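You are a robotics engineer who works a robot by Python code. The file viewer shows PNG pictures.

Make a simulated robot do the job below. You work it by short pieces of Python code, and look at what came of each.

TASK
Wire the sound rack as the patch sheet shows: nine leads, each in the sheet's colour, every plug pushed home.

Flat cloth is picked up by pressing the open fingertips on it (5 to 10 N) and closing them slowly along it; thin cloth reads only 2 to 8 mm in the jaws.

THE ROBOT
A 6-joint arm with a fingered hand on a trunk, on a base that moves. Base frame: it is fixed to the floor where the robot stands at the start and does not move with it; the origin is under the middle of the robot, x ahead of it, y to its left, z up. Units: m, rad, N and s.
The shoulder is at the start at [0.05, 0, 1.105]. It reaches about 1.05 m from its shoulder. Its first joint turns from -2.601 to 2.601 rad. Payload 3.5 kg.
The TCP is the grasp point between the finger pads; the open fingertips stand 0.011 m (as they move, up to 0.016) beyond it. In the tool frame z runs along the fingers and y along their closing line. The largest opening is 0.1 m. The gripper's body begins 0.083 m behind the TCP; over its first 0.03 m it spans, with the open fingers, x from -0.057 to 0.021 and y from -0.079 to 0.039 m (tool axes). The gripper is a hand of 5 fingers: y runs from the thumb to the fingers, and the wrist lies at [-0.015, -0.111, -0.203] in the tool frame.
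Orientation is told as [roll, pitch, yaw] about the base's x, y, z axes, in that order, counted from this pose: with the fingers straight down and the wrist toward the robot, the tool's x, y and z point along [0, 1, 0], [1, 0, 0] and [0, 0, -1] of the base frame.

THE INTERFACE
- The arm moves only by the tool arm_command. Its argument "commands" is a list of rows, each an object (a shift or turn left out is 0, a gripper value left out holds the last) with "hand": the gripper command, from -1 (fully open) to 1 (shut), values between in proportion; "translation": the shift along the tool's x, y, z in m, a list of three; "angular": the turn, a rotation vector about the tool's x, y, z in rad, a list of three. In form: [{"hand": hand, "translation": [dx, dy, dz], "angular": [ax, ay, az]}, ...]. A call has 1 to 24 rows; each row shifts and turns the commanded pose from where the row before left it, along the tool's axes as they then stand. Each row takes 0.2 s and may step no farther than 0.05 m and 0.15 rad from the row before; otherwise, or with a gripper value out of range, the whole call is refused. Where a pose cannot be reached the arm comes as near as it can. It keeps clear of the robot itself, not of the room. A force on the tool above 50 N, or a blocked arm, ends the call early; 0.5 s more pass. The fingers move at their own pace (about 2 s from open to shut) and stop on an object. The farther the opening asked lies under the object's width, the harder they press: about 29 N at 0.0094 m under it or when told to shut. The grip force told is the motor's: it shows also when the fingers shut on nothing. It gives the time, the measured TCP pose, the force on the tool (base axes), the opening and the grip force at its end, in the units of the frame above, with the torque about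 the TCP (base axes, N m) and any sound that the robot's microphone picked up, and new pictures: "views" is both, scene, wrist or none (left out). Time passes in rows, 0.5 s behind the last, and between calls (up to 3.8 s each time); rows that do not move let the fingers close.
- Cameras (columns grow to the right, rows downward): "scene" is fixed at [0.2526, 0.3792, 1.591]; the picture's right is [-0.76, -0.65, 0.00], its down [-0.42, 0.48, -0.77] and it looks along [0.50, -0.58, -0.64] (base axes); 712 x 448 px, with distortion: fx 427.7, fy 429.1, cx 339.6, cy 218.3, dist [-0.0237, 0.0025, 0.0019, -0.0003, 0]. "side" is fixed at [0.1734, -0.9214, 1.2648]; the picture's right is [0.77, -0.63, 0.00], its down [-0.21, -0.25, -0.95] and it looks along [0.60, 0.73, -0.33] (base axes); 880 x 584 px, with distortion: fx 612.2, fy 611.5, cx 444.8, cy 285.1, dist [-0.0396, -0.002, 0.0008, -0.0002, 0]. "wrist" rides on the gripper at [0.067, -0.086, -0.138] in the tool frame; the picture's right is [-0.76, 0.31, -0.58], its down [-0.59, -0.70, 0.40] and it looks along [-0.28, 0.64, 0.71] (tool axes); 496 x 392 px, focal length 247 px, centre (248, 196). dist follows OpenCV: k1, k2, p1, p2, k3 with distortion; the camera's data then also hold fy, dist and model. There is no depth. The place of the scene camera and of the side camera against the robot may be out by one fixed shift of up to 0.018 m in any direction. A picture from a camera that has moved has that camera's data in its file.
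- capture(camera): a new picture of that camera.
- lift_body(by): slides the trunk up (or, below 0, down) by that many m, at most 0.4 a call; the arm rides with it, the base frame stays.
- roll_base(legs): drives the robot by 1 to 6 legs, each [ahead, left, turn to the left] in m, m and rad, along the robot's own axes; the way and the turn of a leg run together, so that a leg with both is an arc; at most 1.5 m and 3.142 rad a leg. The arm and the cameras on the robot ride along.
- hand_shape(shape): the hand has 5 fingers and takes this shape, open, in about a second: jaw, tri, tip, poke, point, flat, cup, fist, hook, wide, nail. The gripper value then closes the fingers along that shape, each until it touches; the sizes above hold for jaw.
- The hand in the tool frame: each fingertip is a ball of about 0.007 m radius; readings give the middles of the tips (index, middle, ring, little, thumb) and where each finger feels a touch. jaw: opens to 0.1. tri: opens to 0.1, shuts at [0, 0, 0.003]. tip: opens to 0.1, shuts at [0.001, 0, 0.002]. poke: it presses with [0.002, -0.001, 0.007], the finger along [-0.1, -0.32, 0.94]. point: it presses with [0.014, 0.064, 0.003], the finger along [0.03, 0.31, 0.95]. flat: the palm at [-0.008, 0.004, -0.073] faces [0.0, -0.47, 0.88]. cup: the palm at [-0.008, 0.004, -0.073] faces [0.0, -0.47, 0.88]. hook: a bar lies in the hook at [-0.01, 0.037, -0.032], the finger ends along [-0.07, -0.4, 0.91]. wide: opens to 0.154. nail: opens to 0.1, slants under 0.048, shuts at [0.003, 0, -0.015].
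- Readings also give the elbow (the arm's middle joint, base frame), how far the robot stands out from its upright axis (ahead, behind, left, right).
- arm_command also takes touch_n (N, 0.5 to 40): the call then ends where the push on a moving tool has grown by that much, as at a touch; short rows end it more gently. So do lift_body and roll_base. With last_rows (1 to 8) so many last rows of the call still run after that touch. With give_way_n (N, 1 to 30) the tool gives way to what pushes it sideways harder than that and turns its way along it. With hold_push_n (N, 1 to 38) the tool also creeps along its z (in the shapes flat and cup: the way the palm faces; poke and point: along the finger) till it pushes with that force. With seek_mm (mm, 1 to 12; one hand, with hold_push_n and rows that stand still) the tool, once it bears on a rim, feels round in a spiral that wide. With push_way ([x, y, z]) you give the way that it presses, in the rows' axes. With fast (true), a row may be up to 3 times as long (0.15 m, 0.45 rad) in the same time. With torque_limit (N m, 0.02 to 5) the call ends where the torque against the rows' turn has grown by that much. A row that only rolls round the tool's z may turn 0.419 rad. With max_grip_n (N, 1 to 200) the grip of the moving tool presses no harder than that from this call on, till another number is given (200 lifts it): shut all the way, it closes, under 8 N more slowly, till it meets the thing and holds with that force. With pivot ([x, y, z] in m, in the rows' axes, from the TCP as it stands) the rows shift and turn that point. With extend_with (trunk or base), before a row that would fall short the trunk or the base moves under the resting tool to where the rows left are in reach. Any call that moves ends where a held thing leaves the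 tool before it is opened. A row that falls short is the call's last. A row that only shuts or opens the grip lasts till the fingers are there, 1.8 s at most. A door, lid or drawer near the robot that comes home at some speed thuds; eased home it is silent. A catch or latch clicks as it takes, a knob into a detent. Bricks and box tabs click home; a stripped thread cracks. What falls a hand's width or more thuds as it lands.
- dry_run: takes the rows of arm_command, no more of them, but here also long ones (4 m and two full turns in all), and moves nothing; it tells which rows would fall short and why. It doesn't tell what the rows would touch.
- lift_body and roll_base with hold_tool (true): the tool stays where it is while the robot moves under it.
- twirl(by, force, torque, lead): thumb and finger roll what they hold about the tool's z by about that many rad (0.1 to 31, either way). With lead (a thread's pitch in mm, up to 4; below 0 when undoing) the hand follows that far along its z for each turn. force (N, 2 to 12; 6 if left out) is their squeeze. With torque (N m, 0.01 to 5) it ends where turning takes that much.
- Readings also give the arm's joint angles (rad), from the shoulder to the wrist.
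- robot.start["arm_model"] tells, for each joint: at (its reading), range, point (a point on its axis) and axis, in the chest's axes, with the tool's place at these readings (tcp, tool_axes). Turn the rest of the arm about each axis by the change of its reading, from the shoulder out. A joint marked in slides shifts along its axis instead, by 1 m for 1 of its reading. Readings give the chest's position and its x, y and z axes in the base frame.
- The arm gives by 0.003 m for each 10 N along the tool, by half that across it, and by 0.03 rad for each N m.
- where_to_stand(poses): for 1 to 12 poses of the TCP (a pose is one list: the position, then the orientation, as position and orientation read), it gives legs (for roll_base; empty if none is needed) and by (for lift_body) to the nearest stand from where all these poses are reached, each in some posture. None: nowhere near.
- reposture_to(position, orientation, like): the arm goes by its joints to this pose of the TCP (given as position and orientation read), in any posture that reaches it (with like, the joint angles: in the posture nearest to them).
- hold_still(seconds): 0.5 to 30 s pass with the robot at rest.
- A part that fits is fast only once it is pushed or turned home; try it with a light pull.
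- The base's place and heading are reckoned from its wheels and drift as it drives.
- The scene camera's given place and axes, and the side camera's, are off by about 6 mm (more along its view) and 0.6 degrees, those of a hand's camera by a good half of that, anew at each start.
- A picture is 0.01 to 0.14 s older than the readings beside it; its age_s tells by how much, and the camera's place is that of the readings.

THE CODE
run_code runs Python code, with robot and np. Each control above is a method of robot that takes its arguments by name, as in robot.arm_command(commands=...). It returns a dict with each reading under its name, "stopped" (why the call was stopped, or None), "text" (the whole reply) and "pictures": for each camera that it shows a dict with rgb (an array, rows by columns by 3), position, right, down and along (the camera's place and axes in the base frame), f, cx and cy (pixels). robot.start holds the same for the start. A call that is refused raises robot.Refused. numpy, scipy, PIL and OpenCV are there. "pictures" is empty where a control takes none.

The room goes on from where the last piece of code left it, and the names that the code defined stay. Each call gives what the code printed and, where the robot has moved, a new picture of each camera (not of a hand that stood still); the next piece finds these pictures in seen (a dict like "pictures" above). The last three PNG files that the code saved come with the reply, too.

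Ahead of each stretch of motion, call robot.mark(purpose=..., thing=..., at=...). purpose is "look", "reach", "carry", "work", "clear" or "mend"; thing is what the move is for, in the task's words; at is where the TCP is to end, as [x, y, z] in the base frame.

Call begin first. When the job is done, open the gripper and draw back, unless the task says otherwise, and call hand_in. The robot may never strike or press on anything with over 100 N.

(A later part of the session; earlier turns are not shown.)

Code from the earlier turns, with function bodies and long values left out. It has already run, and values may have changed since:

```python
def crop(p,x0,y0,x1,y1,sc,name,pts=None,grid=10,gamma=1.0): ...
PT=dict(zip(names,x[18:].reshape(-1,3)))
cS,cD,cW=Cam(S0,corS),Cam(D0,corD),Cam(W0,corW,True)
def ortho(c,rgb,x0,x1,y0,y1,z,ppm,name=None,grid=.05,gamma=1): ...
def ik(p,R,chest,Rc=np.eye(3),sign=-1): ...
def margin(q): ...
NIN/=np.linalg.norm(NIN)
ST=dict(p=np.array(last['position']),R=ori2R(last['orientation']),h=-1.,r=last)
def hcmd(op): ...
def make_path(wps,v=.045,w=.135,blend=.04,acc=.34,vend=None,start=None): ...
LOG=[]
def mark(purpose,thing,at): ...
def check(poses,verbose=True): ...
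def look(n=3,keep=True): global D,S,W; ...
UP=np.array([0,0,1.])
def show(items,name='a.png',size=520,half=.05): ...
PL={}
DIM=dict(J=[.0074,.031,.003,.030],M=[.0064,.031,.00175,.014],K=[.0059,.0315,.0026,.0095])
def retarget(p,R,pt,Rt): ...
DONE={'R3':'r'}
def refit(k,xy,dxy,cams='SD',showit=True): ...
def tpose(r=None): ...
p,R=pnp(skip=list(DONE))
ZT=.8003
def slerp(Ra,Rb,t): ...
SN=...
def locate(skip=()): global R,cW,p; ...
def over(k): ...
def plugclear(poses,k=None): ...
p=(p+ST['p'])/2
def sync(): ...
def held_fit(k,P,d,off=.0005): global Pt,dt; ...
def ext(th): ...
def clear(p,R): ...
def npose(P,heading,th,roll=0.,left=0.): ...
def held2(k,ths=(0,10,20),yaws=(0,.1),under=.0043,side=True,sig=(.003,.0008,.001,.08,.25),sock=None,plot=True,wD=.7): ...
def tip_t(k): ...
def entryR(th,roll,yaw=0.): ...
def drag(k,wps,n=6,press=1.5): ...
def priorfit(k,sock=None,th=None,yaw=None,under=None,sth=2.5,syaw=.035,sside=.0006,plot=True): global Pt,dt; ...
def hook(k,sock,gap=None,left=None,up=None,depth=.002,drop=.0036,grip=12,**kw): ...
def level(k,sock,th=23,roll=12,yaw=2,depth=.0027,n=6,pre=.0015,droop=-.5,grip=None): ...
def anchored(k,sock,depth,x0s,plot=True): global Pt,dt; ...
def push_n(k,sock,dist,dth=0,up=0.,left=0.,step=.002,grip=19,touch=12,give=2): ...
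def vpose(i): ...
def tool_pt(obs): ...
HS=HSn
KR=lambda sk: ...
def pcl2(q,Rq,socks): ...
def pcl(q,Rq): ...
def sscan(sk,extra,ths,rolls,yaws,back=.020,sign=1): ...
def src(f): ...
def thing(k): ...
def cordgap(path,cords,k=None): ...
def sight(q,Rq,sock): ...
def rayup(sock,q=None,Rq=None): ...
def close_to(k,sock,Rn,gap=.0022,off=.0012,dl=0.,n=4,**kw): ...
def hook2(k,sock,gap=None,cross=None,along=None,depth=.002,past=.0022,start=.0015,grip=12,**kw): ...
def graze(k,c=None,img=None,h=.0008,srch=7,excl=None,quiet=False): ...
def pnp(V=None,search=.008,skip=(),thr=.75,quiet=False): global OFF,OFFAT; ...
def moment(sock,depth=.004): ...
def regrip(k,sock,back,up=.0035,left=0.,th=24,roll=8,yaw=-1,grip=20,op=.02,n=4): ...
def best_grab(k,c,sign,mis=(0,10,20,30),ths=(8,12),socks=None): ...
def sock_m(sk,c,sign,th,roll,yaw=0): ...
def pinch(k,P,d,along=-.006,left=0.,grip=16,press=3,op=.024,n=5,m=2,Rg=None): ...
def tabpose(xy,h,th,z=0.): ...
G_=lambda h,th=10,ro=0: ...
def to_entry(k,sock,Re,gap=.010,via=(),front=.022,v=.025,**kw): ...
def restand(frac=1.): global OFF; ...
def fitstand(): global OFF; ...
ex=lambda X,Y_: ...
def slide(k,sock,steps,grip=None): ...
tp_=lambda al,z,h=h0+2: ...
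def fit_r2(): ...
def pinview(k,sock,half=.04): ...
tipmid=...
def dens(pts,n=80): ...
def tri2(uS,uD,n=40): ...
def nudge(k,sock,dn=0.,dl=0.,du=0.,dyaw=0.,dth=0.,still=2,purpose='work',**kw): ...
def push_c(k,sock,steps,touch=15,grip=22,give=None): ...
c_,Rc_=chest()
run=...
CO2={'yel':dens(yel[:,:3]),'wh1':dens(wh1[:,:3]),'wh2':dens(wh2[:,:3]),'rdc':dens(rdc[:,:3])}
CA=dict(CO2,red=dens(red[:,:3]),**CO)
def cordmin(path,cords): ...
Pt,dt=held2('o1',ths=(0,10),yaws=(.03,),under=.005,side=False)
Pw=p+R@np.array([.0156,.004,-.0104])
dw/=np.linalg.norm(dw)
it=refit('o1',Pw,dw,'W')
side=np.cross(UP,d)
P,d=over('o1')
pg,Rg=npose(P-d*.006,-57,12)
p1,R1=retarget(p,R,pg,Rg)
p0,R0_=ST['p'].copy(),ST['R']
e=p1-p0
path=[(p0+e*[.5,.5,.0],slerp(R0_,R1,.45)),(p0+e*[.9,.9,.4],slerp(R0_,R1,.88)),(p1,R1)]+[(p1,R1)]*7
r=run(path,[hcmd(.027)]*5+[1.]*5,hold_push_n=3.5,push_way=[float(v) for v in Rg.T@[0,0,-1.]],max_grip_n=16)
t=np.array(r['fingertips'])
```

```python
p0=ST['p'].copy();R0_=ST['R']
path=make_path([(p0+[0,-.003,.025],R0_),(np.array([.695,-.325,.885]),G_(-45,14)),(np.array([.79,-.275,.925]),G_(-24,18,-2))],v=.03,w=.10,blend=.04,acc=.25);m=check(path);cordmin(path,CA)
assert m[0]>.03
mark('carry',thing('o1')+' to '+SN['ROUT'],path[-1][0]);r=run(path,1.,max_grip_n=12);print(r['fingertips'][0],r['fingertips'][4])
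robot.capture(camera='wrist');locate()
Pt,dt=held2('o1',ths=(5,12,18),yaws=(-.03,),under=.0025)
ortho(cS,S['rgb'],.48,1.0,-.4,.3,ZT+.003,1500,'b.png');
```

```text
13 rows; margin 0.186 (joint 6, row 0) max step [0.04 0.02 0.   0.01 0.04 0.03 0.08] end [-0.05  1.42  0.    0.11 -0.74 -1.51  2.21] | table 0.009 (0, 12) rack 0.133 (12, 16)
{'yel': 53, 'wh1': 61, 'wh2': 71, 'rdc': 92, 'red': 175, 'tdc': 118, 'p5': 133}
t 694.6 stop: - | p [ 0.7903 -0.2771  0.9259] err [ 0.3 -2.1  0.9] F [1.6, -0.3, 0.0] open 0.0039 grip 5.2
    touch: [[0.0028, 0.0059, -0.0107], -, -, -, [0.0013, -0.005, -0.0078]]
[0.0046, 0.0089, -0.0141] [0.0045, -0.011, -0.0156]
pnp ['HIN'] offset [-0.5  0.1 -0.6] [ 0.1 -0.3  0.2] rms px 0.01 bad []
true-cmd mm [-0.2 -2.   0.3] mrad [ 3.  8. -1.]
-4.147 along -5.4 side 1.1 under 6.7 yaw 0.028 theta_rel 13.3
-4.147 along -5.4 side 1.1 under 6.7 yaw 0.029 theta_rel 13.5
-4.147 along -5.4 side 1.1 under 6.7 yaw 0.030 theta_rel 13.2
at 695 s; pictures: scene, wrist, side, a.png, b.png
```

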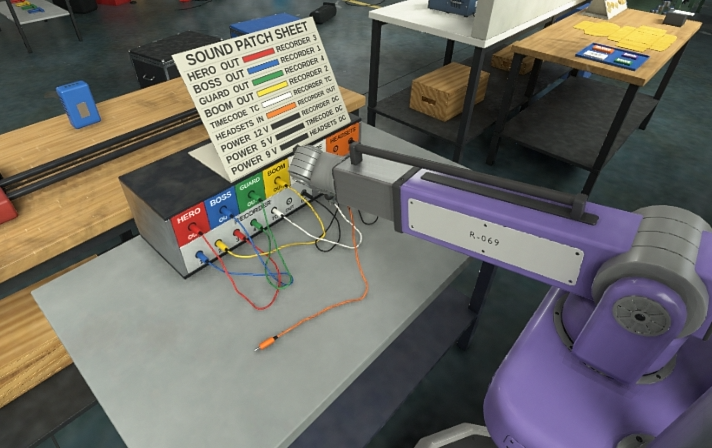

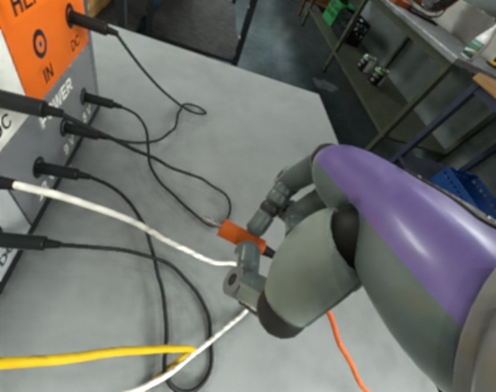

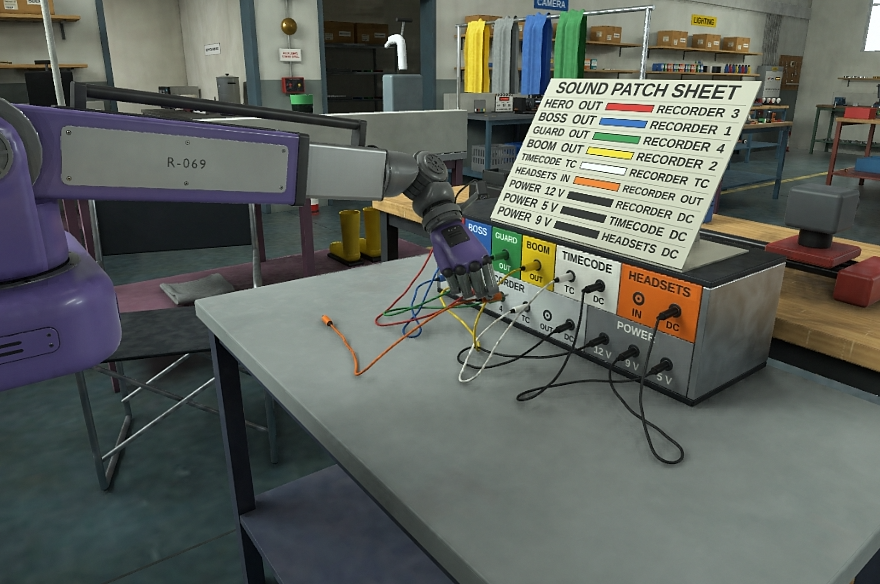

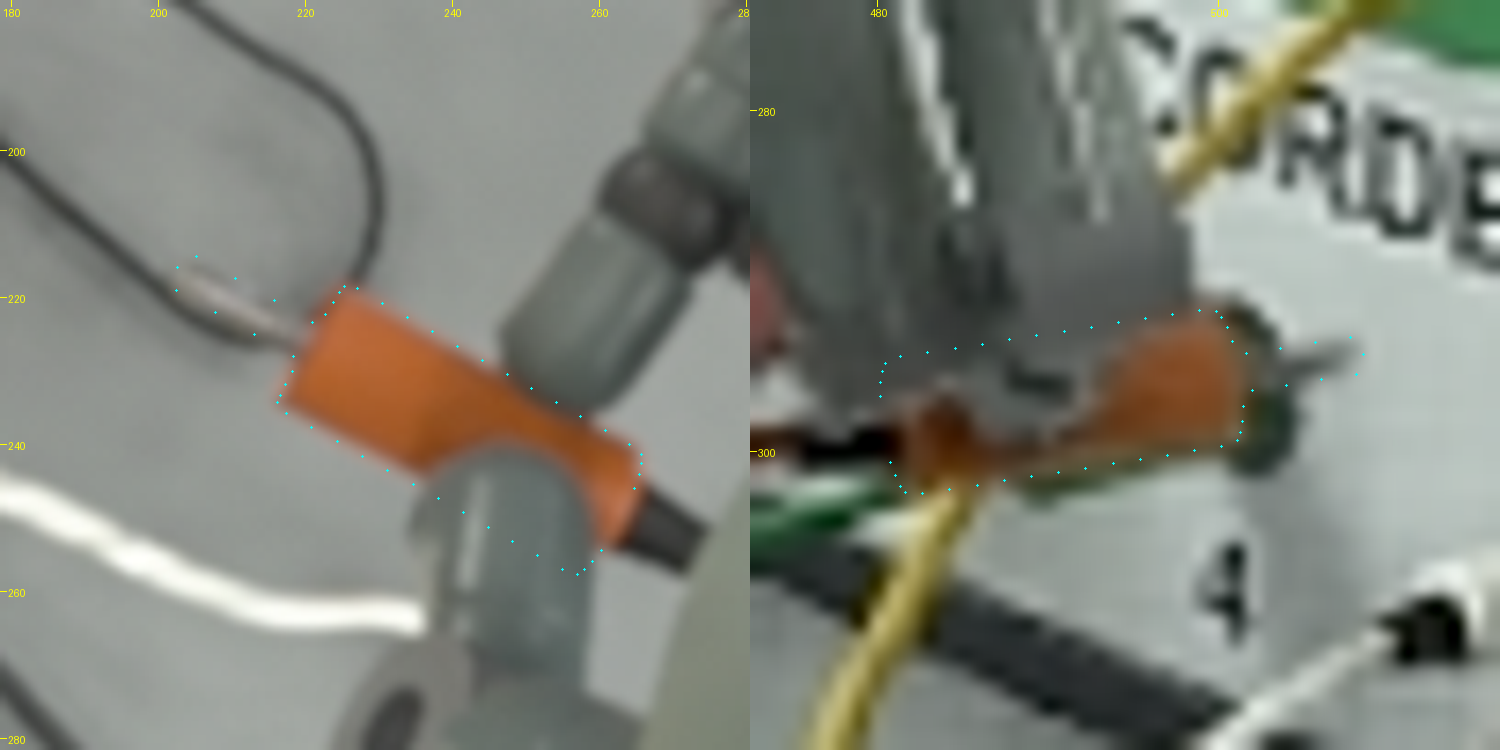

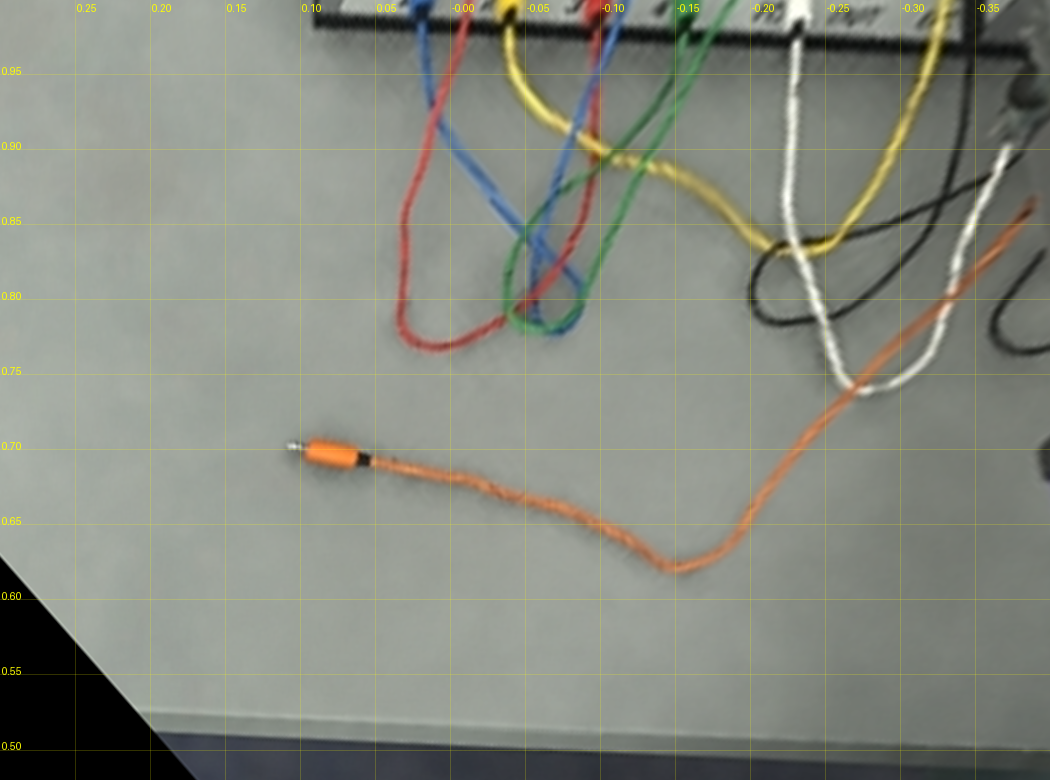

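```python
for i,r_ in enumerate(LOG):
    if 155<=i<=188 or i>=len(LOG)-14:
        q,Rq=tpose(r_);t=np.array(r_['fingertips'])
        tc=[l.replace('-, ','') for l in r_['text'].split('\n') if l.startswith('touch') or l.startswith('heard')]
        g=[l for l in r_['text'].split('\n') if 'grip' in l or 'opening' in l]
        print(i,round(r_['time'],1),q.round(3),r_['contact_force'],[x.split(':')[-1] for x in g],tc,t[0],t[4])
```

```text
155 409.3 [ 0.601 -0.326  0.803] [-0.5, 0.5, 0.5] [' 0.0269'] [] [ 0.0028  0.0206 -0.014 ] [ 0.0014 -0.0209 -0.015 ]
156 411.7 [ 0.6   -0.326  0.793] [1.0, -0.8, 1.7] [' 0.0069'] ['touch: [[0.0082, 0.0055, -0.0162], [0.005, -0.0065, -0.0122]]'] [ 0.0091  0.0093 -0.0167] [ 0.003  -0.0122 -0.0167]
157 413.3 [ 0.601 -0.326  0.807] [0.1, -0.1, -0.2] [' 0.0051'] ['touch: [[0.0047, 0.0059, -0.0146], [0.0028, -0.0053, -0.0141]]'] [ 0.0046  0.0103 -0.0145] [ 0.0034 -0.0113 -0.0151]
158 417.3 [ 0.766 -0.153  0.845] [-0.1, 0.1, -0.6] [' 0.005'] ['touch: [[0.0045, 0.006, -0.0143], [0.0022, -0.0055, -0.0142]]'] [ 0.0046  0.0103 -0.0145] [ 0.0016 -0.0115 -0.0152]
159 419.8 [ 0.927 -0.202  0.836] [0.0, 0.3, 0.5] [' 0.0048'] ['touch: [[0.0053, 0.006, -0.014], [0.0029, -0.0064, -0.0126]]'] [ 0.0047  0.0107 -0.0147] [ 0.0016 -0.0115 -0.0152]
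160 420.8 [ 0.932 -0.203  0.837] [-0.2, 0.9, 0.1] [' 0.0048'] ['touch: [[0.0056, 0.0048, -0.0145], [0.0028, -0.0057, -0.0133]]'] [ 0.0047  0.0107 -0.0147] [ 0.0016 -0.0115 -0.0152]
161 422.2 [ 0.938 -0.206  0.834] [-1.8, 0.6, 0.4] [' 0.0045'] ['touch: [[0.0038, 0.0052, -0.0135], [0.0014, -0.0062, -0.0128]]'] [ 0.0051  0.0091 -0.0148] [ 0.0016 -0.0115 -0.0152]
162 423.8 [ 0.939 -0.202  0.842] [-2.2, 0.6, -0.6] [' 0.0037'] ['touch: [[0.0034, 0.0051, -0.013], [0.0023, -0.0066, -0.0131]]'] [ 0.0051  0.0091 -0.0148] [ 0.0016 -0.0115 -0.0152]
163 425.8 [ 0.949 -0.202  0.842] [-2.8, 1.6, -0.6] [' 0.0026'] ['touch: [[0.0015, 0.0047, -0.0108], [0.0013, -0.0056, -0.0096]]'] [ 0.0048  0.0071 -0.0159] [ 0.0015 -0.0107 -0.0151]
164 428.8 [ 0.957 -0.204  0.843] [-15.8, 3.5, -0.6] [' 0.0017'] ['touch: [[0.001, 0.0062, -0.0099], [-0.0005, -0.0045, -0.0109]]', 'heard: snap'] [ 0.0046  0.0078 -0.0159] [ 0.0006 -0.0099 -0.0153]
165 429.8 [ 0.956 -0.204  0.844] [0.5, -0.1, 0.5] [' 0.0125'] [] [ 0.0027  0.013  -0.0147] [ 0.     -0.0138 -0.0147]
166 434.2 [ 0.61  -0.3    0.807] [0.5, -1.1, 0.3] [' 0.0302'] [] [ 0.0027  0.0239 -0.0143] [ 0.0017 -0.0227 -0.0152]
167 436.7 [ 0.609 -0.301  0.792] [0.7, -0.1, 2.2] [' 0.0063'] ['touch: [[0.0043, 0.0049, -0.0151], [0.0024, -0.0055, -0.0148]]'] [ 0.0046  0.0082 -0.0156] [ 0.0029 -0.0113 -0.0162]
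168 440.2 [ 0.811 -0.317  0.921] [0.3, 0.4, 0.0] [' 0.0033'] ['touch: [[0.0036, 0.0041, -0.0138], [0.0006, -0.0045, -0.0109]]'] [ 0.0046  0.0082 -0.0156] [ 0.0029 -0.0111 -0.0149]
169 442.7 [ 0.922 -0.302  0.925] [0.4, -0.2, -0.4] [' 0.0031'] ['touch: [[0.0025, 0.0057, -0.0125], [0.0004, -0.0051, -0.0089]]'] [ 0.0042  0.0086 -0.0148] [ 0.0029 -0.0111 -0.0149]
170 443.8 [ 0.93  -0.301  0.926] [0.0, -0.4, 0.3] [' 0.0031'] ['touch: [[0.0021, 0.006, -0.0121], [0.0013, -0.0047, -0.0094]]'] [ 0.0042  0.0086 -0.0148] [ 0.0029 -0.0111 -0.0149]
171 445.1 [ 0.934 -0.301  0.923] [-1.8, -0.4, 0.5] [' 0.0027'] ['touch: [[0.0035, 0.0054, -0.0124], [0.0003, -0.005, -0.0084]]'] [ 0.0042  0.0086 -0.0148] [ 0.0029 -0.0111 -0.0149]
172 446.7 [ 0.935 -0.301  0.929] [-2.5, -0.6, -1.6] [' 0.0025'] ['touch: [[0.0006, 0.006, -0.0101], [0.0, -0.0046, -0.0094]]'] [ 0.0042  0.0086 -0.0148] [ 0.0029 -0.0111 -0.0149]
173 448.2 [ 0.942 -0.3    0.93 ] [-12.6, 1.1, 1.3] [' 0.0027'] ['touch: [[0.0013, 0.0057, -0.0097], [-0.0004, -0.0053, -0.0091]]'] [ 0.0042  0.0086 -0.0148] [ 0.0009 -0.0097 -0.0157]
174 450.2 [ 0.946 -0.303  0.931] [-6.3, 1.4, 2.7] [' 0.0025'] ['touch: [[0.0001, 0.0052, -0.0105], [-0.0028, -0.0063, -0.0099]]'] [ 0.0051  0.0069 -0.0162] [-0.0021 -0.0102 -0.0146]
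175 455.4 [ 0.942 -0.301  0.925] [0.3, 0.7, 0.1] [' 0.0056'] ['touch: [[0.004, 0.0056, -0.0158], [0.003, -0.0061, -0.0151]]'] [ 0.0038  0.0106 -0.0161] [ 0.0027 -0.0115 -0.0157]
176 457.1 [ 0.95  -0.302  0.925] [-15.3, 1.1, -0.5] [' 0.0056'] ['touch: [[0.0036, 0.0063, -0.0161], [0.0011, -0.0064, -0.0159]]', 'heard: snap'] [ 0.0038  0.0106 -0.0161] [ 0.0005 -0.0108 -0.0165]
177 458.2 [ 0.95  -0.301  0.923] [-0.1, 0.1, -0.3] [' 0.016'] [] [ 0.0041  0.015  -0.0151] [ 0.0011 -0.0156 -0.0155]
178 462.2 [0.92  0.127 0.803] [-0.3, -0.8, 0.0] [' 0.0246'] [] [ 0.0034  0.0202 -0.0144] [ 0.002  -0.02   -0.0153]
179 464.8 [0.92  0.126 0.794] [-1.0, 0.7, 2.4] [' 0.0042'] ['touch: [[0.0037, 0.0049, -0.0145], [0.0035, -0.0056, -0.0145]]'] [ 0.0037  0.0093 -0.0157] [ 0.0021 -0.0121 -0.0152]
180 467.4 [0.804 0.068 0.794] [0.5, -0.3, 2.3] [' 0.0038'] ['touch: [[0.0041, 0.0047, -0.0146], [0.0033, -0.0068, -0.014]]'] [ 0.0041  0.0086 -0.0157] [ 0.0021 -0.0121 -0.0152]
181 471.9 [0.795 0.124 0.899] [-0.2, 0.4, -0.1] [' 0.0245'] [] [ 0.0031  0.0188 -0.014 ] [ 0.0031 -0.0202 -0.0144]
182 473.4 [0.726 0.016 0.899] [-0.2, 0.3, 0.0] [' 0.0245'] [] [ 0.0031  0.0188 -0.014 ] [ 0.0031 -0.0202 -0.0144]
183 477.1 [0.68  0.182 0.895] [0.0, -0.5, -0.7] [' 0.0245'] [] [ 0.0031  0.0188 -0.014 ] [ 0.0031 -0.0202 -0.0144]
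184 479.2 [0.618 0.147 0.805] [-0.8, -0.4, 0.5] [' 0.0248'] [] [ 0.0031  0.0188 -0.014 ] [ 0.0028 -0.0209 -0.0147]
185 481.6 [0.619 0.144 0.794] [-1.1, -0.1, 1.5] [' 0.0062'] ['touch: [[0.0048, 0.0051, -0.015], [0.0043, -0.007, -0.0135]]'] [ 0.0062  0.0086 -0.0155] [ 0.0027 -0.0117 -0.0156]
186 483.1 [0.63  0.145 0.808] [0.3, -0.5, 0.6] [' 0.0033'] ['touch: [[0.0036, 0.0047, -0.0148], [0.0031, -0.0077, -0.0133]]'] [ 0.0042  0.0092 -0.0165] [ 0.0036 -0.0117 -0.0153]
187 486.5 [0.666 0.036 0.844] [0.1, -0.3, 0.7] [' 0.0041'] ['touch: [[0.0038, 0.0047, -0.0143], [0.0043, -0.0066, -0.0143]]'] [ 0.0042  0.0092 -0.0165] [ 0.0035 -0.0109 -0.0147]
188 490.8 [ 0.644 -0.302  0.849] [-1.0, 0.3, -0.8] [' 0.004'] ['touch: [[0.0044, 0.0056, -0.0135], [0.0029, -0.0054, -0.0101]]'] [ 0.0038  0.0091 -0.0143] [ 0.0026 -0.011  -0.0149]
258 657.2 [ 0.931 -0.5    0.93 ] [-3.0, -0.1, -1.1] [' 0.0037'] ['touch: [[0.0025, 0.0048, -0.0116], [0.0021, -0.0056, -0.0121]]'] [ 0.0043  0.0092 -0.0163] [ 0.0018 -0.0102 -0.0145]
259 659.3 [ 0.942 -0.501  0.929] [-15.5, 0.8, 0.7] [' 0.003'] ['touch: [[0.0013, 0.0059, -0.0104], [-0.0006, -0.006, -0.0097]]', 'heard: snap'] [ 0.0043  0.0092 -0.0163] [-0.0003 -0.0118 -0.0149]
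260 660.4 [ 0.941 -0.5    0.927] [-0.5, 0.3, -0.4] [' 0.0131'] [] [ 0.0037  0.0123 -0.0146] [-0.0007 -0.0159 -0.0149]
261 664.4 [ 0.801 -0.134  0.964] [0.3, 0.5, -0.3] [' 0.0257'] [] [ 0.0025  0.0216 -0.0144] [ 0.0023 -0.0207 -0.0146]
262 668.0 [0.838 0.108 0.806] [0.7, -0.6, 1.0] [' 0.0257'] [] [ 0.0025  0.0216 -0.0144] [ 0.0023 -0.0207 -0.0146]
263 670.4 [0.839 0.106 0.792] [-1.2, 0.0, 2.1] [' 0.0065'] ['touch: [[0.0067, 0.0053, -0.0147], [0.0056, -0.006, -0.0121]]'] [ 0.008   0.0096 -0.0163] [ 0.003  -0.0126 -0.016 ]
264 672.6 [0.803 0.116 0.871] [-0.3, -0.4, 0.0] [' 0.0069'] ['touch: [[0.0045, 0.0057, -0.015], [0.0036, -0.006, -0.0142]]'] [ 0.0028  0.0108 -0.0153] [ 0.0028 -0.0111 -0.0161]
265 678.3 [0.625 0.119 1.194] [-0.5, -0.2, -0.3] [' 0.0031'] ['touch: [[0.0046, 0.0047, -0.0124], [0.002, -0.0058, -0.0088]]'] [ 0.0052  0.0091 -0.0151] [ 0.0038 -0.0107 -0.0156]
266 682.6 [ 0.667 -0.188  0.807] [0.4, -0.2, 0.3] [' 0.0034'] ['touch: [[0.0023, 0.005, -0.0116], [0.0007, -0.0049, -0.0088]]'] [ 0.0037  0.0091 -0.0144] [ 0.0038 -0.0107 -0.0156]
267 683.4 [ 0.667 -0.186  0.798] [0.4, 0.6, -0.7] [' 0.0034'] ['touch: [[0.0031, 0.005, -0.0119], [0.0004, -0.0054, -0.0078]]'] [ 0.0037  0.0091 -0.0144] [ 0.0027 -0.0105 -0.0149]
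268 686.0 [ 0.666 -0.186  0.793] [-0.6, 1.4, 2.8] [' 0.0061'] ['touch: [[0.006, 0.0054, -0.0147], [0.0035, -0.0061, -0.013]]'] [ 0.0046  0.0101 -0.0158] [ 0.0026 -0.0116 -0.0157]
269 688.9 [ 0.674 -0.193  0.803] [-0.3, -0.6, -0.3] [' 0.0263'] [] [ 0.0021  0.0204 -0.0136] [ 0.0026 -0.0221 -0.0155]
270 691.5 [ 0.669 -0.191  0.791] [0.2, -0.8, 2.2] [' 0.007'] ['touch: [[0.007, 0.0048, -0.0154], [0.0042, -0.0084, -0.0124]]'] [ 0.0079  0.0089 -0.0163] [ 0.003  -0.0116 -0.0148]
271 694.6 [ 0.79  -0.277  0.926] [1.6, -0.3, 0.0] [' 0.0039'] ['touch: [[0.0028, 0.0059, -0.0107], [0.0013, -0.005, -0.0078]]'] [ 0.0046  0.0089 -0.0141] [ 0.0045 -0.011  -0.0156]
at 695 s; pictures: none, as the robot has not moved
```

```python
for th in(22,24,26,29,32):
    o=''
    for gap in(.008,0,-.006):
        Re=entryR(th,-3,3);Gt=Pt+dt*((tipmid()-Pt)@dt);L=np.linalg.norm(tip_t('o1')-Gt)
        pe=PT['ROUT']-NIN*gap-Re@tip_t('o1') if gap>=0 else PT['ROUT']-NIN*(gap+L)-Re@Gt
        g=pcl2(pe,Re,DONE);o+=' | gap %4.0f pl %3.0f %s/%d rack %3.0f'%(gap*1e3,g[0]*1e3,g[1],g[2],clear(pe,Re)[1].min()*1e3)
    print(th,o)
Re=entryR(24,-3,3);pe=PT['ROUT']-NIN*.009+UP*.001-Re@tip_t('o1');print(pe,p)
via=[(np.array([.835,-.266,.912]),entryR(21,-3,-18)),(np.array([.858,-.252,.872]),entryR(23,-3,-10))]
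path=make_path(via+[(pe-NIN*.03+[0,0,.004],Re),(pe,Re)],v=.016,w=.07,blend=.015,acc=.25);check(path);plugclear(path,'o1');cordgap(path,{k:CO2[k] for k in('yel','wh1','wh2')},'o1')
```

```text
22  | gap    8 pl  10 RTC/12 rack  23 | gap    0 pl   8 RTC/12 rack  15 | gap   -6 pl   3 BOOM/15 rack  10
24  | gap    8 pl  10 RTC/12 rack  28 | gap    0 pl   8 RTC/12 rack  20 | gap   -6 pl   6 BOOM/15 rack  16
26  | gap    8 pl  10 RTC/12 rack  33 | gap    0 pl   8 RTC/12 rack  25 | gap   -6 pl   8 RTC/12 rack  21
29  | gap    8 pl  10 RDC/3 rack  36 | gap    0 pl   7 RDC/3 rack  28 | gap   -6 pl   8 RTC/12 rack  23
32  | gap    8 pl   9 RDC/3 rack  35 | gap    0 pl   5 RDC/3 rack  27 | gap   -6 pl   8 RTC/12 rack  23
[ 0.924  -0.2499  0.8377] [ 0.7898 -0.277   0.9253]
15 rows; margin 0.503 (joint 5, row 0) max step [0.01 0.02 0.   0.01 0.01 0.06 0.04] end [-0.05  1.28  0.    0.19 -0.84 -1.06  2.08] | table 0.045 (14, 12) rack 0.029 (14, 16)
gap to seated plugs 0.010, pin to rack 0.009
[ 0.794 -0.274  0.924]  yel   50 s12 t[ 17. -37.  47.]  wh1   39 s30 t[15. -6. 40.]  wh2  112 s12 t[-27. -40. 115.]
[ 0.801 -0.273  0.922]  yel   43 s12 t[ 13. -33.  44.]  wh1   34 s30 t[12. -2. 36.]  wh2  108 s12 t[-27. -42. 110.]
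[ 0.811 -0.271  0.919]  yel   34 s12 t[ 10. -28.  36.]  wh1   26 s30 t[11.  3. 28.]  wh2  102 s12 t[-29. -41. 104.]
[ 0.825 -0.268  0.915]  yel   21 s12 t[  7. -21.  26.]  wh1   19 s30 t[ 9. 11. 19.]  wh2   95 s12 t[-30. -39.  96.]
[ 0.836 -0.265  0.907]  yel    8 s12 t[  2. -14.  16.]  wh1   17 s30 t[ 7. 18.  9.]  wh2   85 s12 t[-28. -36.  87.]
[ 0.844 -0.26   0.896]  yel   -5 s12 t[-0. -6.  5.]  wh1   20 s 0 t[ 6. 22. 19.]  wh2   72 s12 t[-19. -34.  76.]
[ 0.851 -0.256  0.884]  yel   -7 s12 t[-3.  1. -5.]  wh1   11 s 2 t[ 5. 14. 14.]  wh2   58 s12 t[-15. -28.  64.]
[ 0.859 -0.253  0.872]  yel    3 s23 t[ -1. -12.   3.]  wh1    1 s 3 t[ 2.  2. 12.]  wh2   45 s12 t[-13. -23.  52.]
[ 0.869 -0.251  0.863]  yel   -4 s24 t[ 1. -5.  3.]  wh1   -5 s 3 t[ 0.  6. -3.]  wh2   34 s12 t[-10. -21.  41.]
[ 0.879 -0.25   0.854]  yel   -6 s14 t[ 3. 11.  5.]  wh1    7 s 4 t[-2. 16.  3.]  wh2   25 s12 t[ -8. -20.  31.]
[ 0.89  -0.249  0.846]  yel   -6 s14 t[ 1. 11. -6.]  wh1    9 s 9 t[ 1. 18. 12.]  wh2   16 s12 t[ -6. -19.  22.]
[ 0.902 -0.249  0.841]  yel  -12 s15 t[0. 2. 5.]  wh1    6 s 9 t[-5. 18.  0.]  wh2   11 s12 t[ -4. -19.  14.]
[ 0.913 -0.249  0.839]  yel  -14 s15 t[ 0.  1. -3.]  wh1    7 s10 t[-5. 19. -1.]  wh2   10 s12 t[ -2. -20.  10.]
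[ 0.92  -0.25   0.838]  yel  -10 s15 t[-1.  0. -7.]  wh1    8 s10 t[-6. 20. -6.]  wh2   10 s12 t[ -3. -21.   7.]
[ 0.924 -0.25   0.838]  yel   -8 s15 t[ 0. -0. -9.]  wh1   10 s10 t[-7. 20. -8.]  wh2   10 s12 t[ -1. -22.   6.]
at 695 s; pictures: none, as the robot has not moved
```

```python
dm=DIM['M'];EP=np.c_[Pt+np.array([-.012,0,.012,.022,dm[1]/2+dm[3]])[:,None]*dt,[.0065,.0065,.0065,.002,.002]]
# add in-between spheres along thumb and index links
def links(ix,n=2):
    return [HS[a]*(1-f)+HS[b]*f for a,b in ix for f in (np.arange(n)+1)/(n+1)]
HD2=np.vstack([HS]+links([(1,12),(12,13),(13,14),(0,2),(2,3),(3,4),(4,5)]))
def evalp(via,show_=False):
    path=make_path(via+[(pe-NIN*.022+[0,0,.002],Re),(pe,Re)],v=.004,w=.02,blend=.012,acc=1.)
    res={};pm=9
    for q,Rq in path:
        E=EP[:,:3]@Rq.T+q
        for n_,sg in(('yel',1),('wh1',-1)):
            L=CO2[n_];pm=min(pm,(np.linalg.norm(E[:,None]-L[None],axis=2)-EP[:,3:4]-.002).min())
            if n_ in res: continue
            C=HD2[:,:3]@Rq.T+q;Dd=np.linalg.norm(C[:,None]-L[None],axis=2)-HD2[:,3:4]-.002
            if Dd.min()<0.001:
                i,j=np.unravel_index(Dd.argmin(),Dd.shape);nn=L[j]-C[i];nn/=np.linalg.norm(nn);res[n_]=(round(float(nn[1]*sg),2),int(i),q.round(3))
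    return res,pm,len(path)
rng=np.random.default_rng(1);best=[]
for it_ in range(160):
    x=[rng.uniform(.82,.85),rng.uniform(-.274,-.262),rng.uniform(.9,.918),rng.uniform(-22,-5),rng.uniform(.835,.865),rng.uniform(-.274,-.26),rng.uniform(.868,.892),rng.uniform(-22,-3),rng.uniform(.855,.885),rng.uniform(-.254,-.243),rng.uniform(.852,.878),rng.uniform(-15,3)]
    if x[4]<x[0] or x[8]<x[4] or x[10]>x[6]: continue
    via=[(np.array(x[i:i+3]),entryR(21+i/4,-3,x[i+3])) for i in(0,4,8)]
    res,pm,n=evalp(via);s=min([v[0] for v in res.values()]+[1])+min(pm-.009,0)*40-n*.001
    best.append((s,x,res,pm,n))
best.sort(key=lambda b:-b[0])
for b in best[:5]: print(round(b[0],2),np.round(b[1],3),b[2],round(b[3],4),b[4])
```

```text
0.78 [  0.833  -0.271   0.9   -11.773   0.842  -0.274   0.877 -16.791   0.875  -0.251   0.862  -1.97 ] {'yel': (0.9, 29, array([ 0.841, -0.273,  0.881])), 'wh1': (0.83, 33, array([ 0.843, -0.272,  0.878]))} 0.009 46
0.78 [  0.825  -0.274   0.916 -16.394   0.851  -0.263   0.885  -4.4     0.87   -0.246   0.875 -13.07 ] {'yel': (0.83, 12, array([ 0.844, -0.266,  0.892])), 'wh1': (0.97, 3, array([ 0.874, -0.247,  0.87 ]))} 0.014 47
0.77 [  0.838  -0.263   0.909 -11.586   0.856  -0.273   0.869 -21.422   0.858  -0.251   0.853  -4.264] {'yel': (0.88, 12, array([ 0.844, -0.267,  0.896])), 'wh1': (0.83, 34, array([ 0.852, -0.271,  0.878]))} 0.0152 57
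0.77 [  0.83   -0.267   0.905 -12.532   0.858  -0.27    0.879 -11.051   0.866  -0.252   0.855  -4.821] {'yel': (0.98, 12, array([ 0.846, -0.269,  0.89 ])), 'wh1': (0.81, 34, array([ 0.854, -0.269,  0.883]))} 0.0148 45
0.76 [  0.822  -0.267   0.908 -16.23    0.864  -0.273   0.885 -18.117   0.883  -0.248   0.864 -10.527] {'yel': (0.85, 29, array([ 0.851, -0.271,  0.892])), 'wh1': (0.81, 34, array([ 0.861, -0.271,  0.886]))} 0.012 49
at 695 s; pictures: none, as the robot has not moved
```

```python
via=[(np.array([.828,-.270,.912]),entryR(21,-3,-14)),(np.array([.850,-.2675,.886]),entryR(22,-3,-10)),(np.array([.870,-.247,.873]),entryR(23,-3,-7))]
print(evalp(via))
dp=(ST['p']-p)*.5
path=make_path([(q+dp,Rq) for q,Rq in via]+[(pe-NIN*.024+[0,0,.003]+dp,Re)],v=.013,w=.06,blend=.012,acc=.3);m=check(path);plugclear(path,'o1')
mark('carry',thing('o1')+' to '+SN['ROUT'],path[-1][0]);r=run(path,1.);print(r['fingertips'][0],r['fingertips'][4])
robot.capture(camera='wrist');locate();priorfit('o1','ROUT',th=13.3,under=.0065,sth=2)
crop(D,440,220,640,400,5,'c.png',gamma=.8);
```

```text
({'yel': (0.95, 12, array([ 0.845, -0.268,  0.892])), 'wh1': (0.73, 36, array([ 0.863, -0.254,  0.878]))}, np.float64(0.014405029472840824), 44)
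14 rows; margin 0.509 (joint 5, row 0) max step [0.01 0.02 0.   0.01 0.02 0.05 0.02] end [-0.06  1.28  0.    0.17 -0.84 -1.06  2.09] | table 0.048 (13, 12) rack 0.053 (13, 16)
gap to seated plugs 0.027, pin to rack 0.033
t 698.1 stop: - | p [ 0.9025 -0.2481  0.8398] err [ 2.3 -0.3 -0.7] F [0.2, -0.4, -0.8] open 0.0027 grip 5.6
    touch: [[0.0011, 0.0048, -0.0096], -, -, -, [0.0031, -0.0055, -0.0075]]
[0.0051, 0.0086, -0.015] [0.0032, -0.0117, -0.0144]
pnp ['ROUT'] offset [-1.  -0.1 -0.3] [-0. -0.  0.] rms px 0.01 bad []
true-cmd mm [ 1.3 -0.3 -1.1] mrad [2. 5. 3.]
-2.416 along -5.7 side 0.3 under 6.4 yaw -0.011 theta_rel 14.4
tip: gap 31.8 left 3.5 up 1.9 mm; axis left 0.074 up 0.161
at 698 s; pictures: scene, wrist, side, a.png, c.png
```

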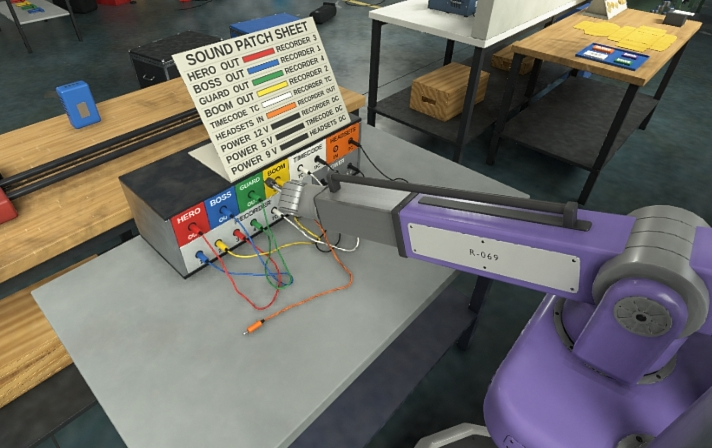

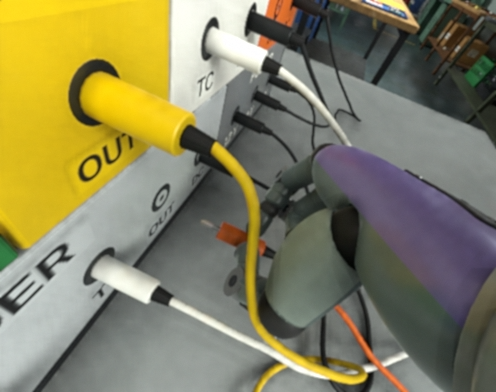

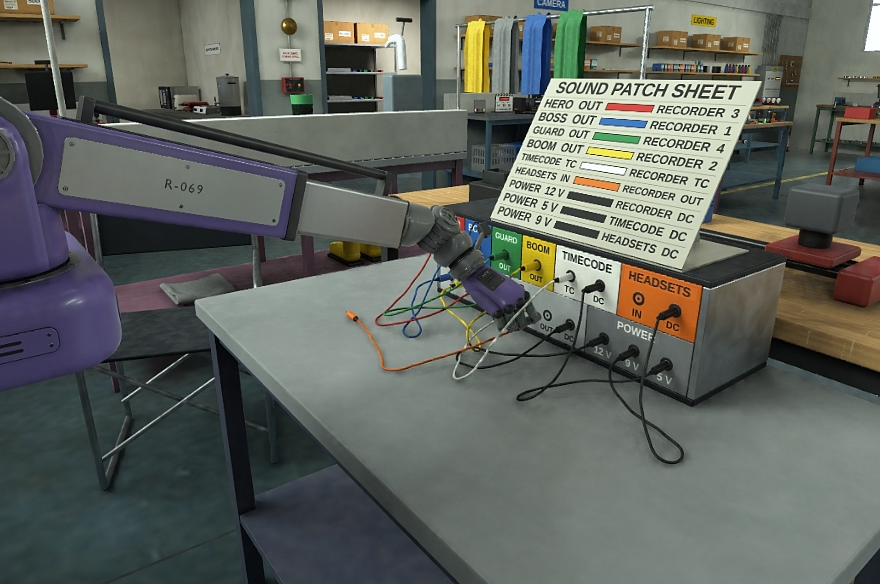

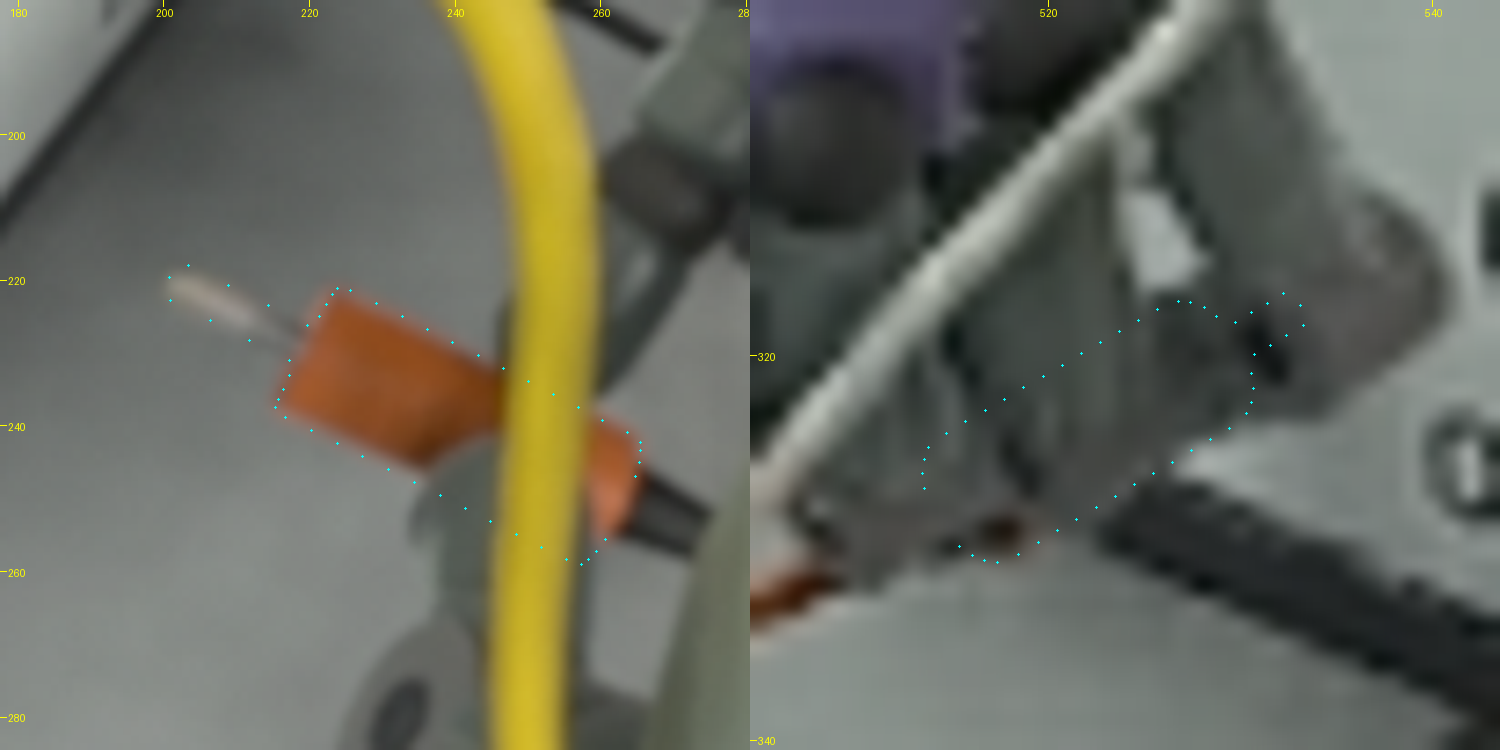

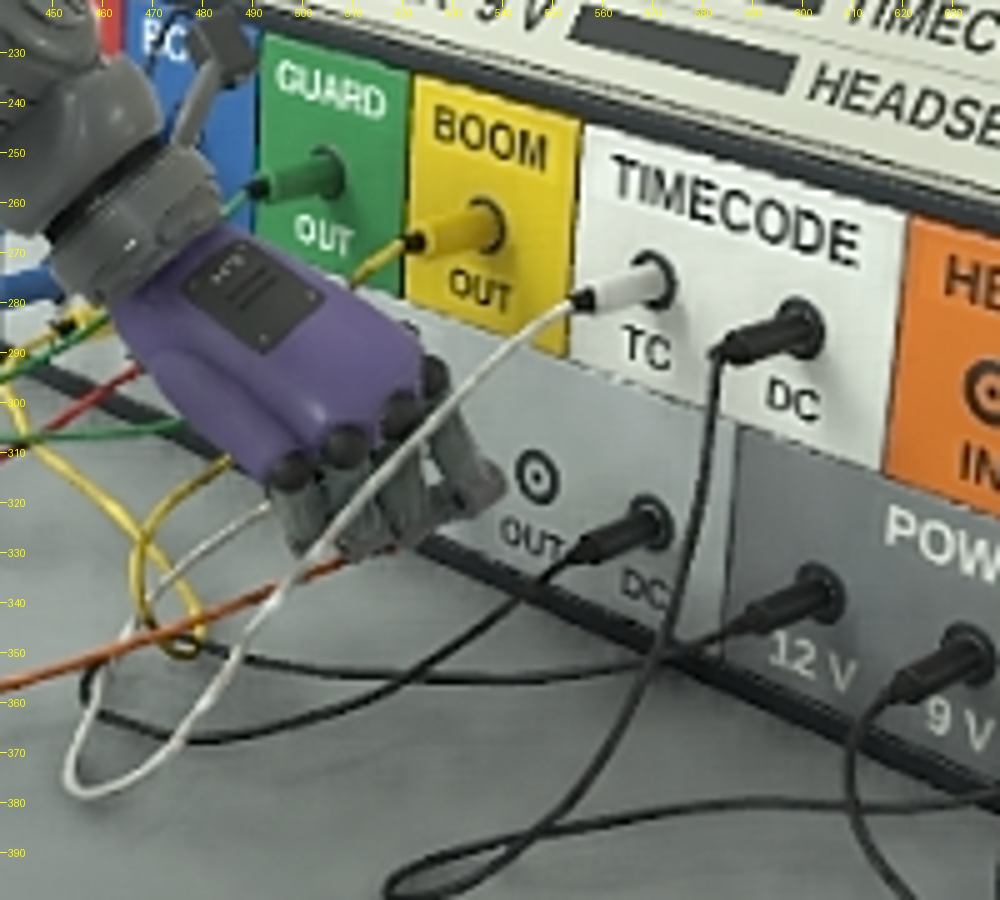

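```python
close_to('o1','ROUT',entryR(24,-3,.5),gap=.0035,off=.0014,n=5,th=14.4,under=.0065,sth=1.5)
```

```text
1 rows; margin 0.627 (joint 1, row 0) max step [0.   0.01 0.   0.03 0.01 0.04 0.04] end [-0.06  1.29  0.    0.2  -0.84 -1.1   2.12] | table 0.047 (0, 12) rack 0.021 (0, 16)
t 699.5 stop: - | p [ 0.9295 -0.2502  0.8393] err [ 1.3  0.1 -0.4] F [-1.5, 0.1, -1.7] open 0.0021 grip 12.6
    touch: [[0.0014, 0.0061, -0.0087], -, -, -, [0.0044, -0.0056, -0.0084]]
tips [0.0051, 0.0086, -0.015] [0.0032, -0.0117, -0.0144]
no rings; offset [-1.  -0.1 -0.3]
true-cmd mm [ 0.2  0.  -0.7] mrad [-1. -1.  3.]
by the joints: tip: gap 4.6 left 1.1 up 1.7 mm; axis left 0.029 up 0.171
-2.035 along -5.5 side -0.1 under 6.8 yaw 0.058 theta_rel 12.6
tip: gap 4.8 left -0.9 up 2.5 mm; axis left -0.039 up 0.206
lens [ 34.8  92.9 135.3]
at 700 s; pictures: scene, wrist, side, a.png
```

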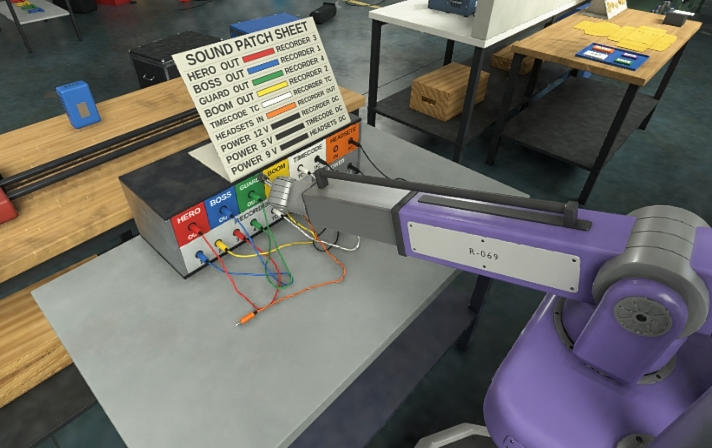

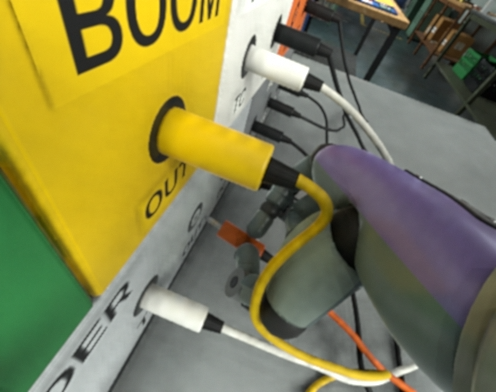

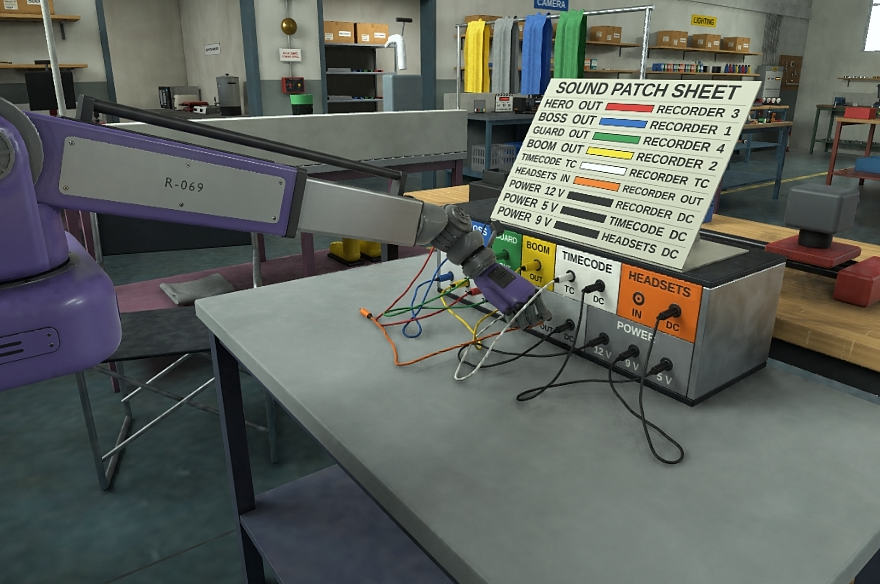

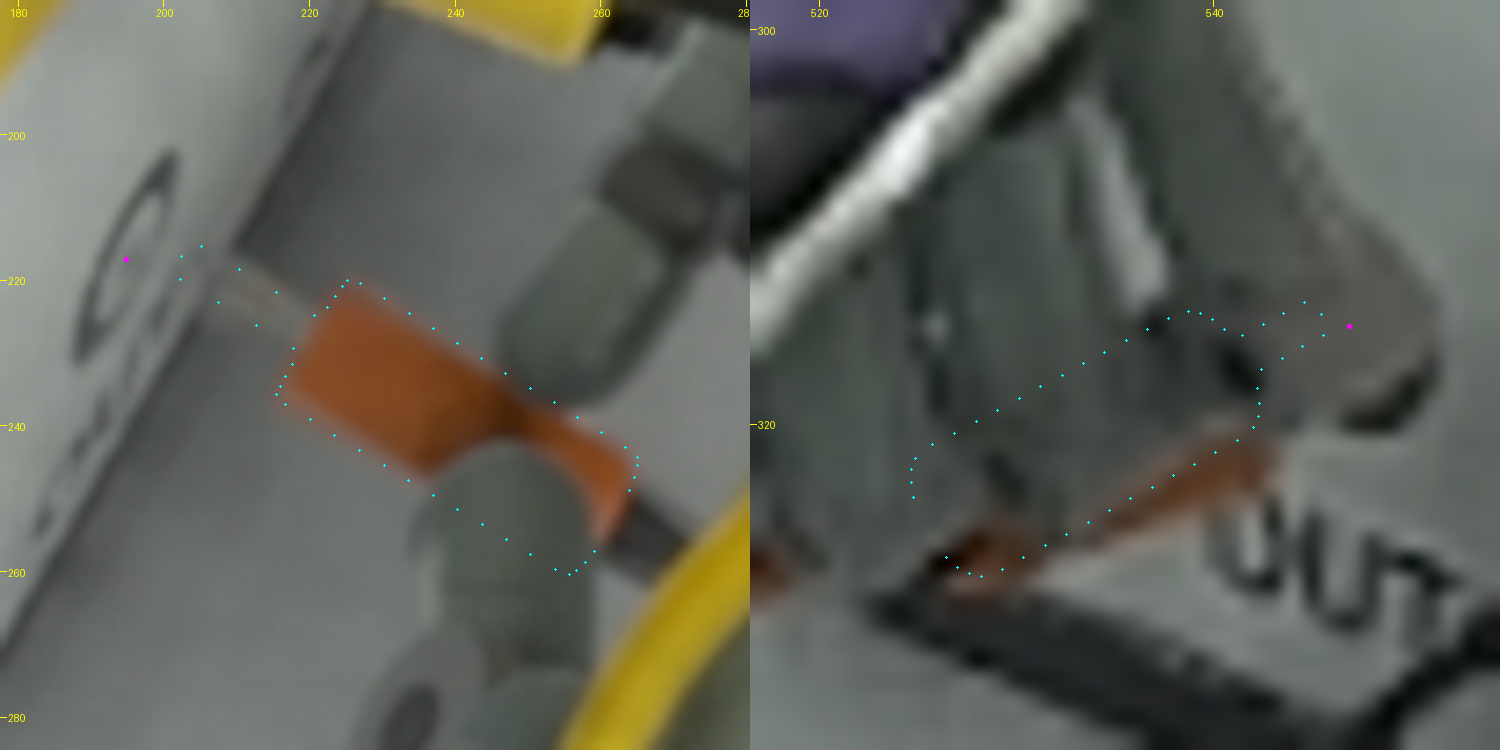

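```python
Pt_a,dt_a=Pt.copy(),dt.copy()
Pt,dt=held2('o1',ths=(12,16,20),yaws=(.06,.12),under=.008,sig=(.003,.0015,.0015,.1,.25),sock='ROUT',wD=1.)
crop(D,518,305,553,335,22,'c.png',gamma=.8,grid=5);
```

```text
-3.557 along -5.9 side 0.9 under 9.4 yaw 0.146 theta_rel 17.8
-3.557 along -5.9 side 0.9 under 9.4 yaw 0.146 theta_rel 17.8
-3.557 along -5.9 side 0.9 under 9.4 yaw 0.146 theta_rel 17.8
tip: gap 4.5 left -5.3 up -3.0 mm; axis left -0.131 up 0.121
at 700 s; pictures: a.png, c.png
```

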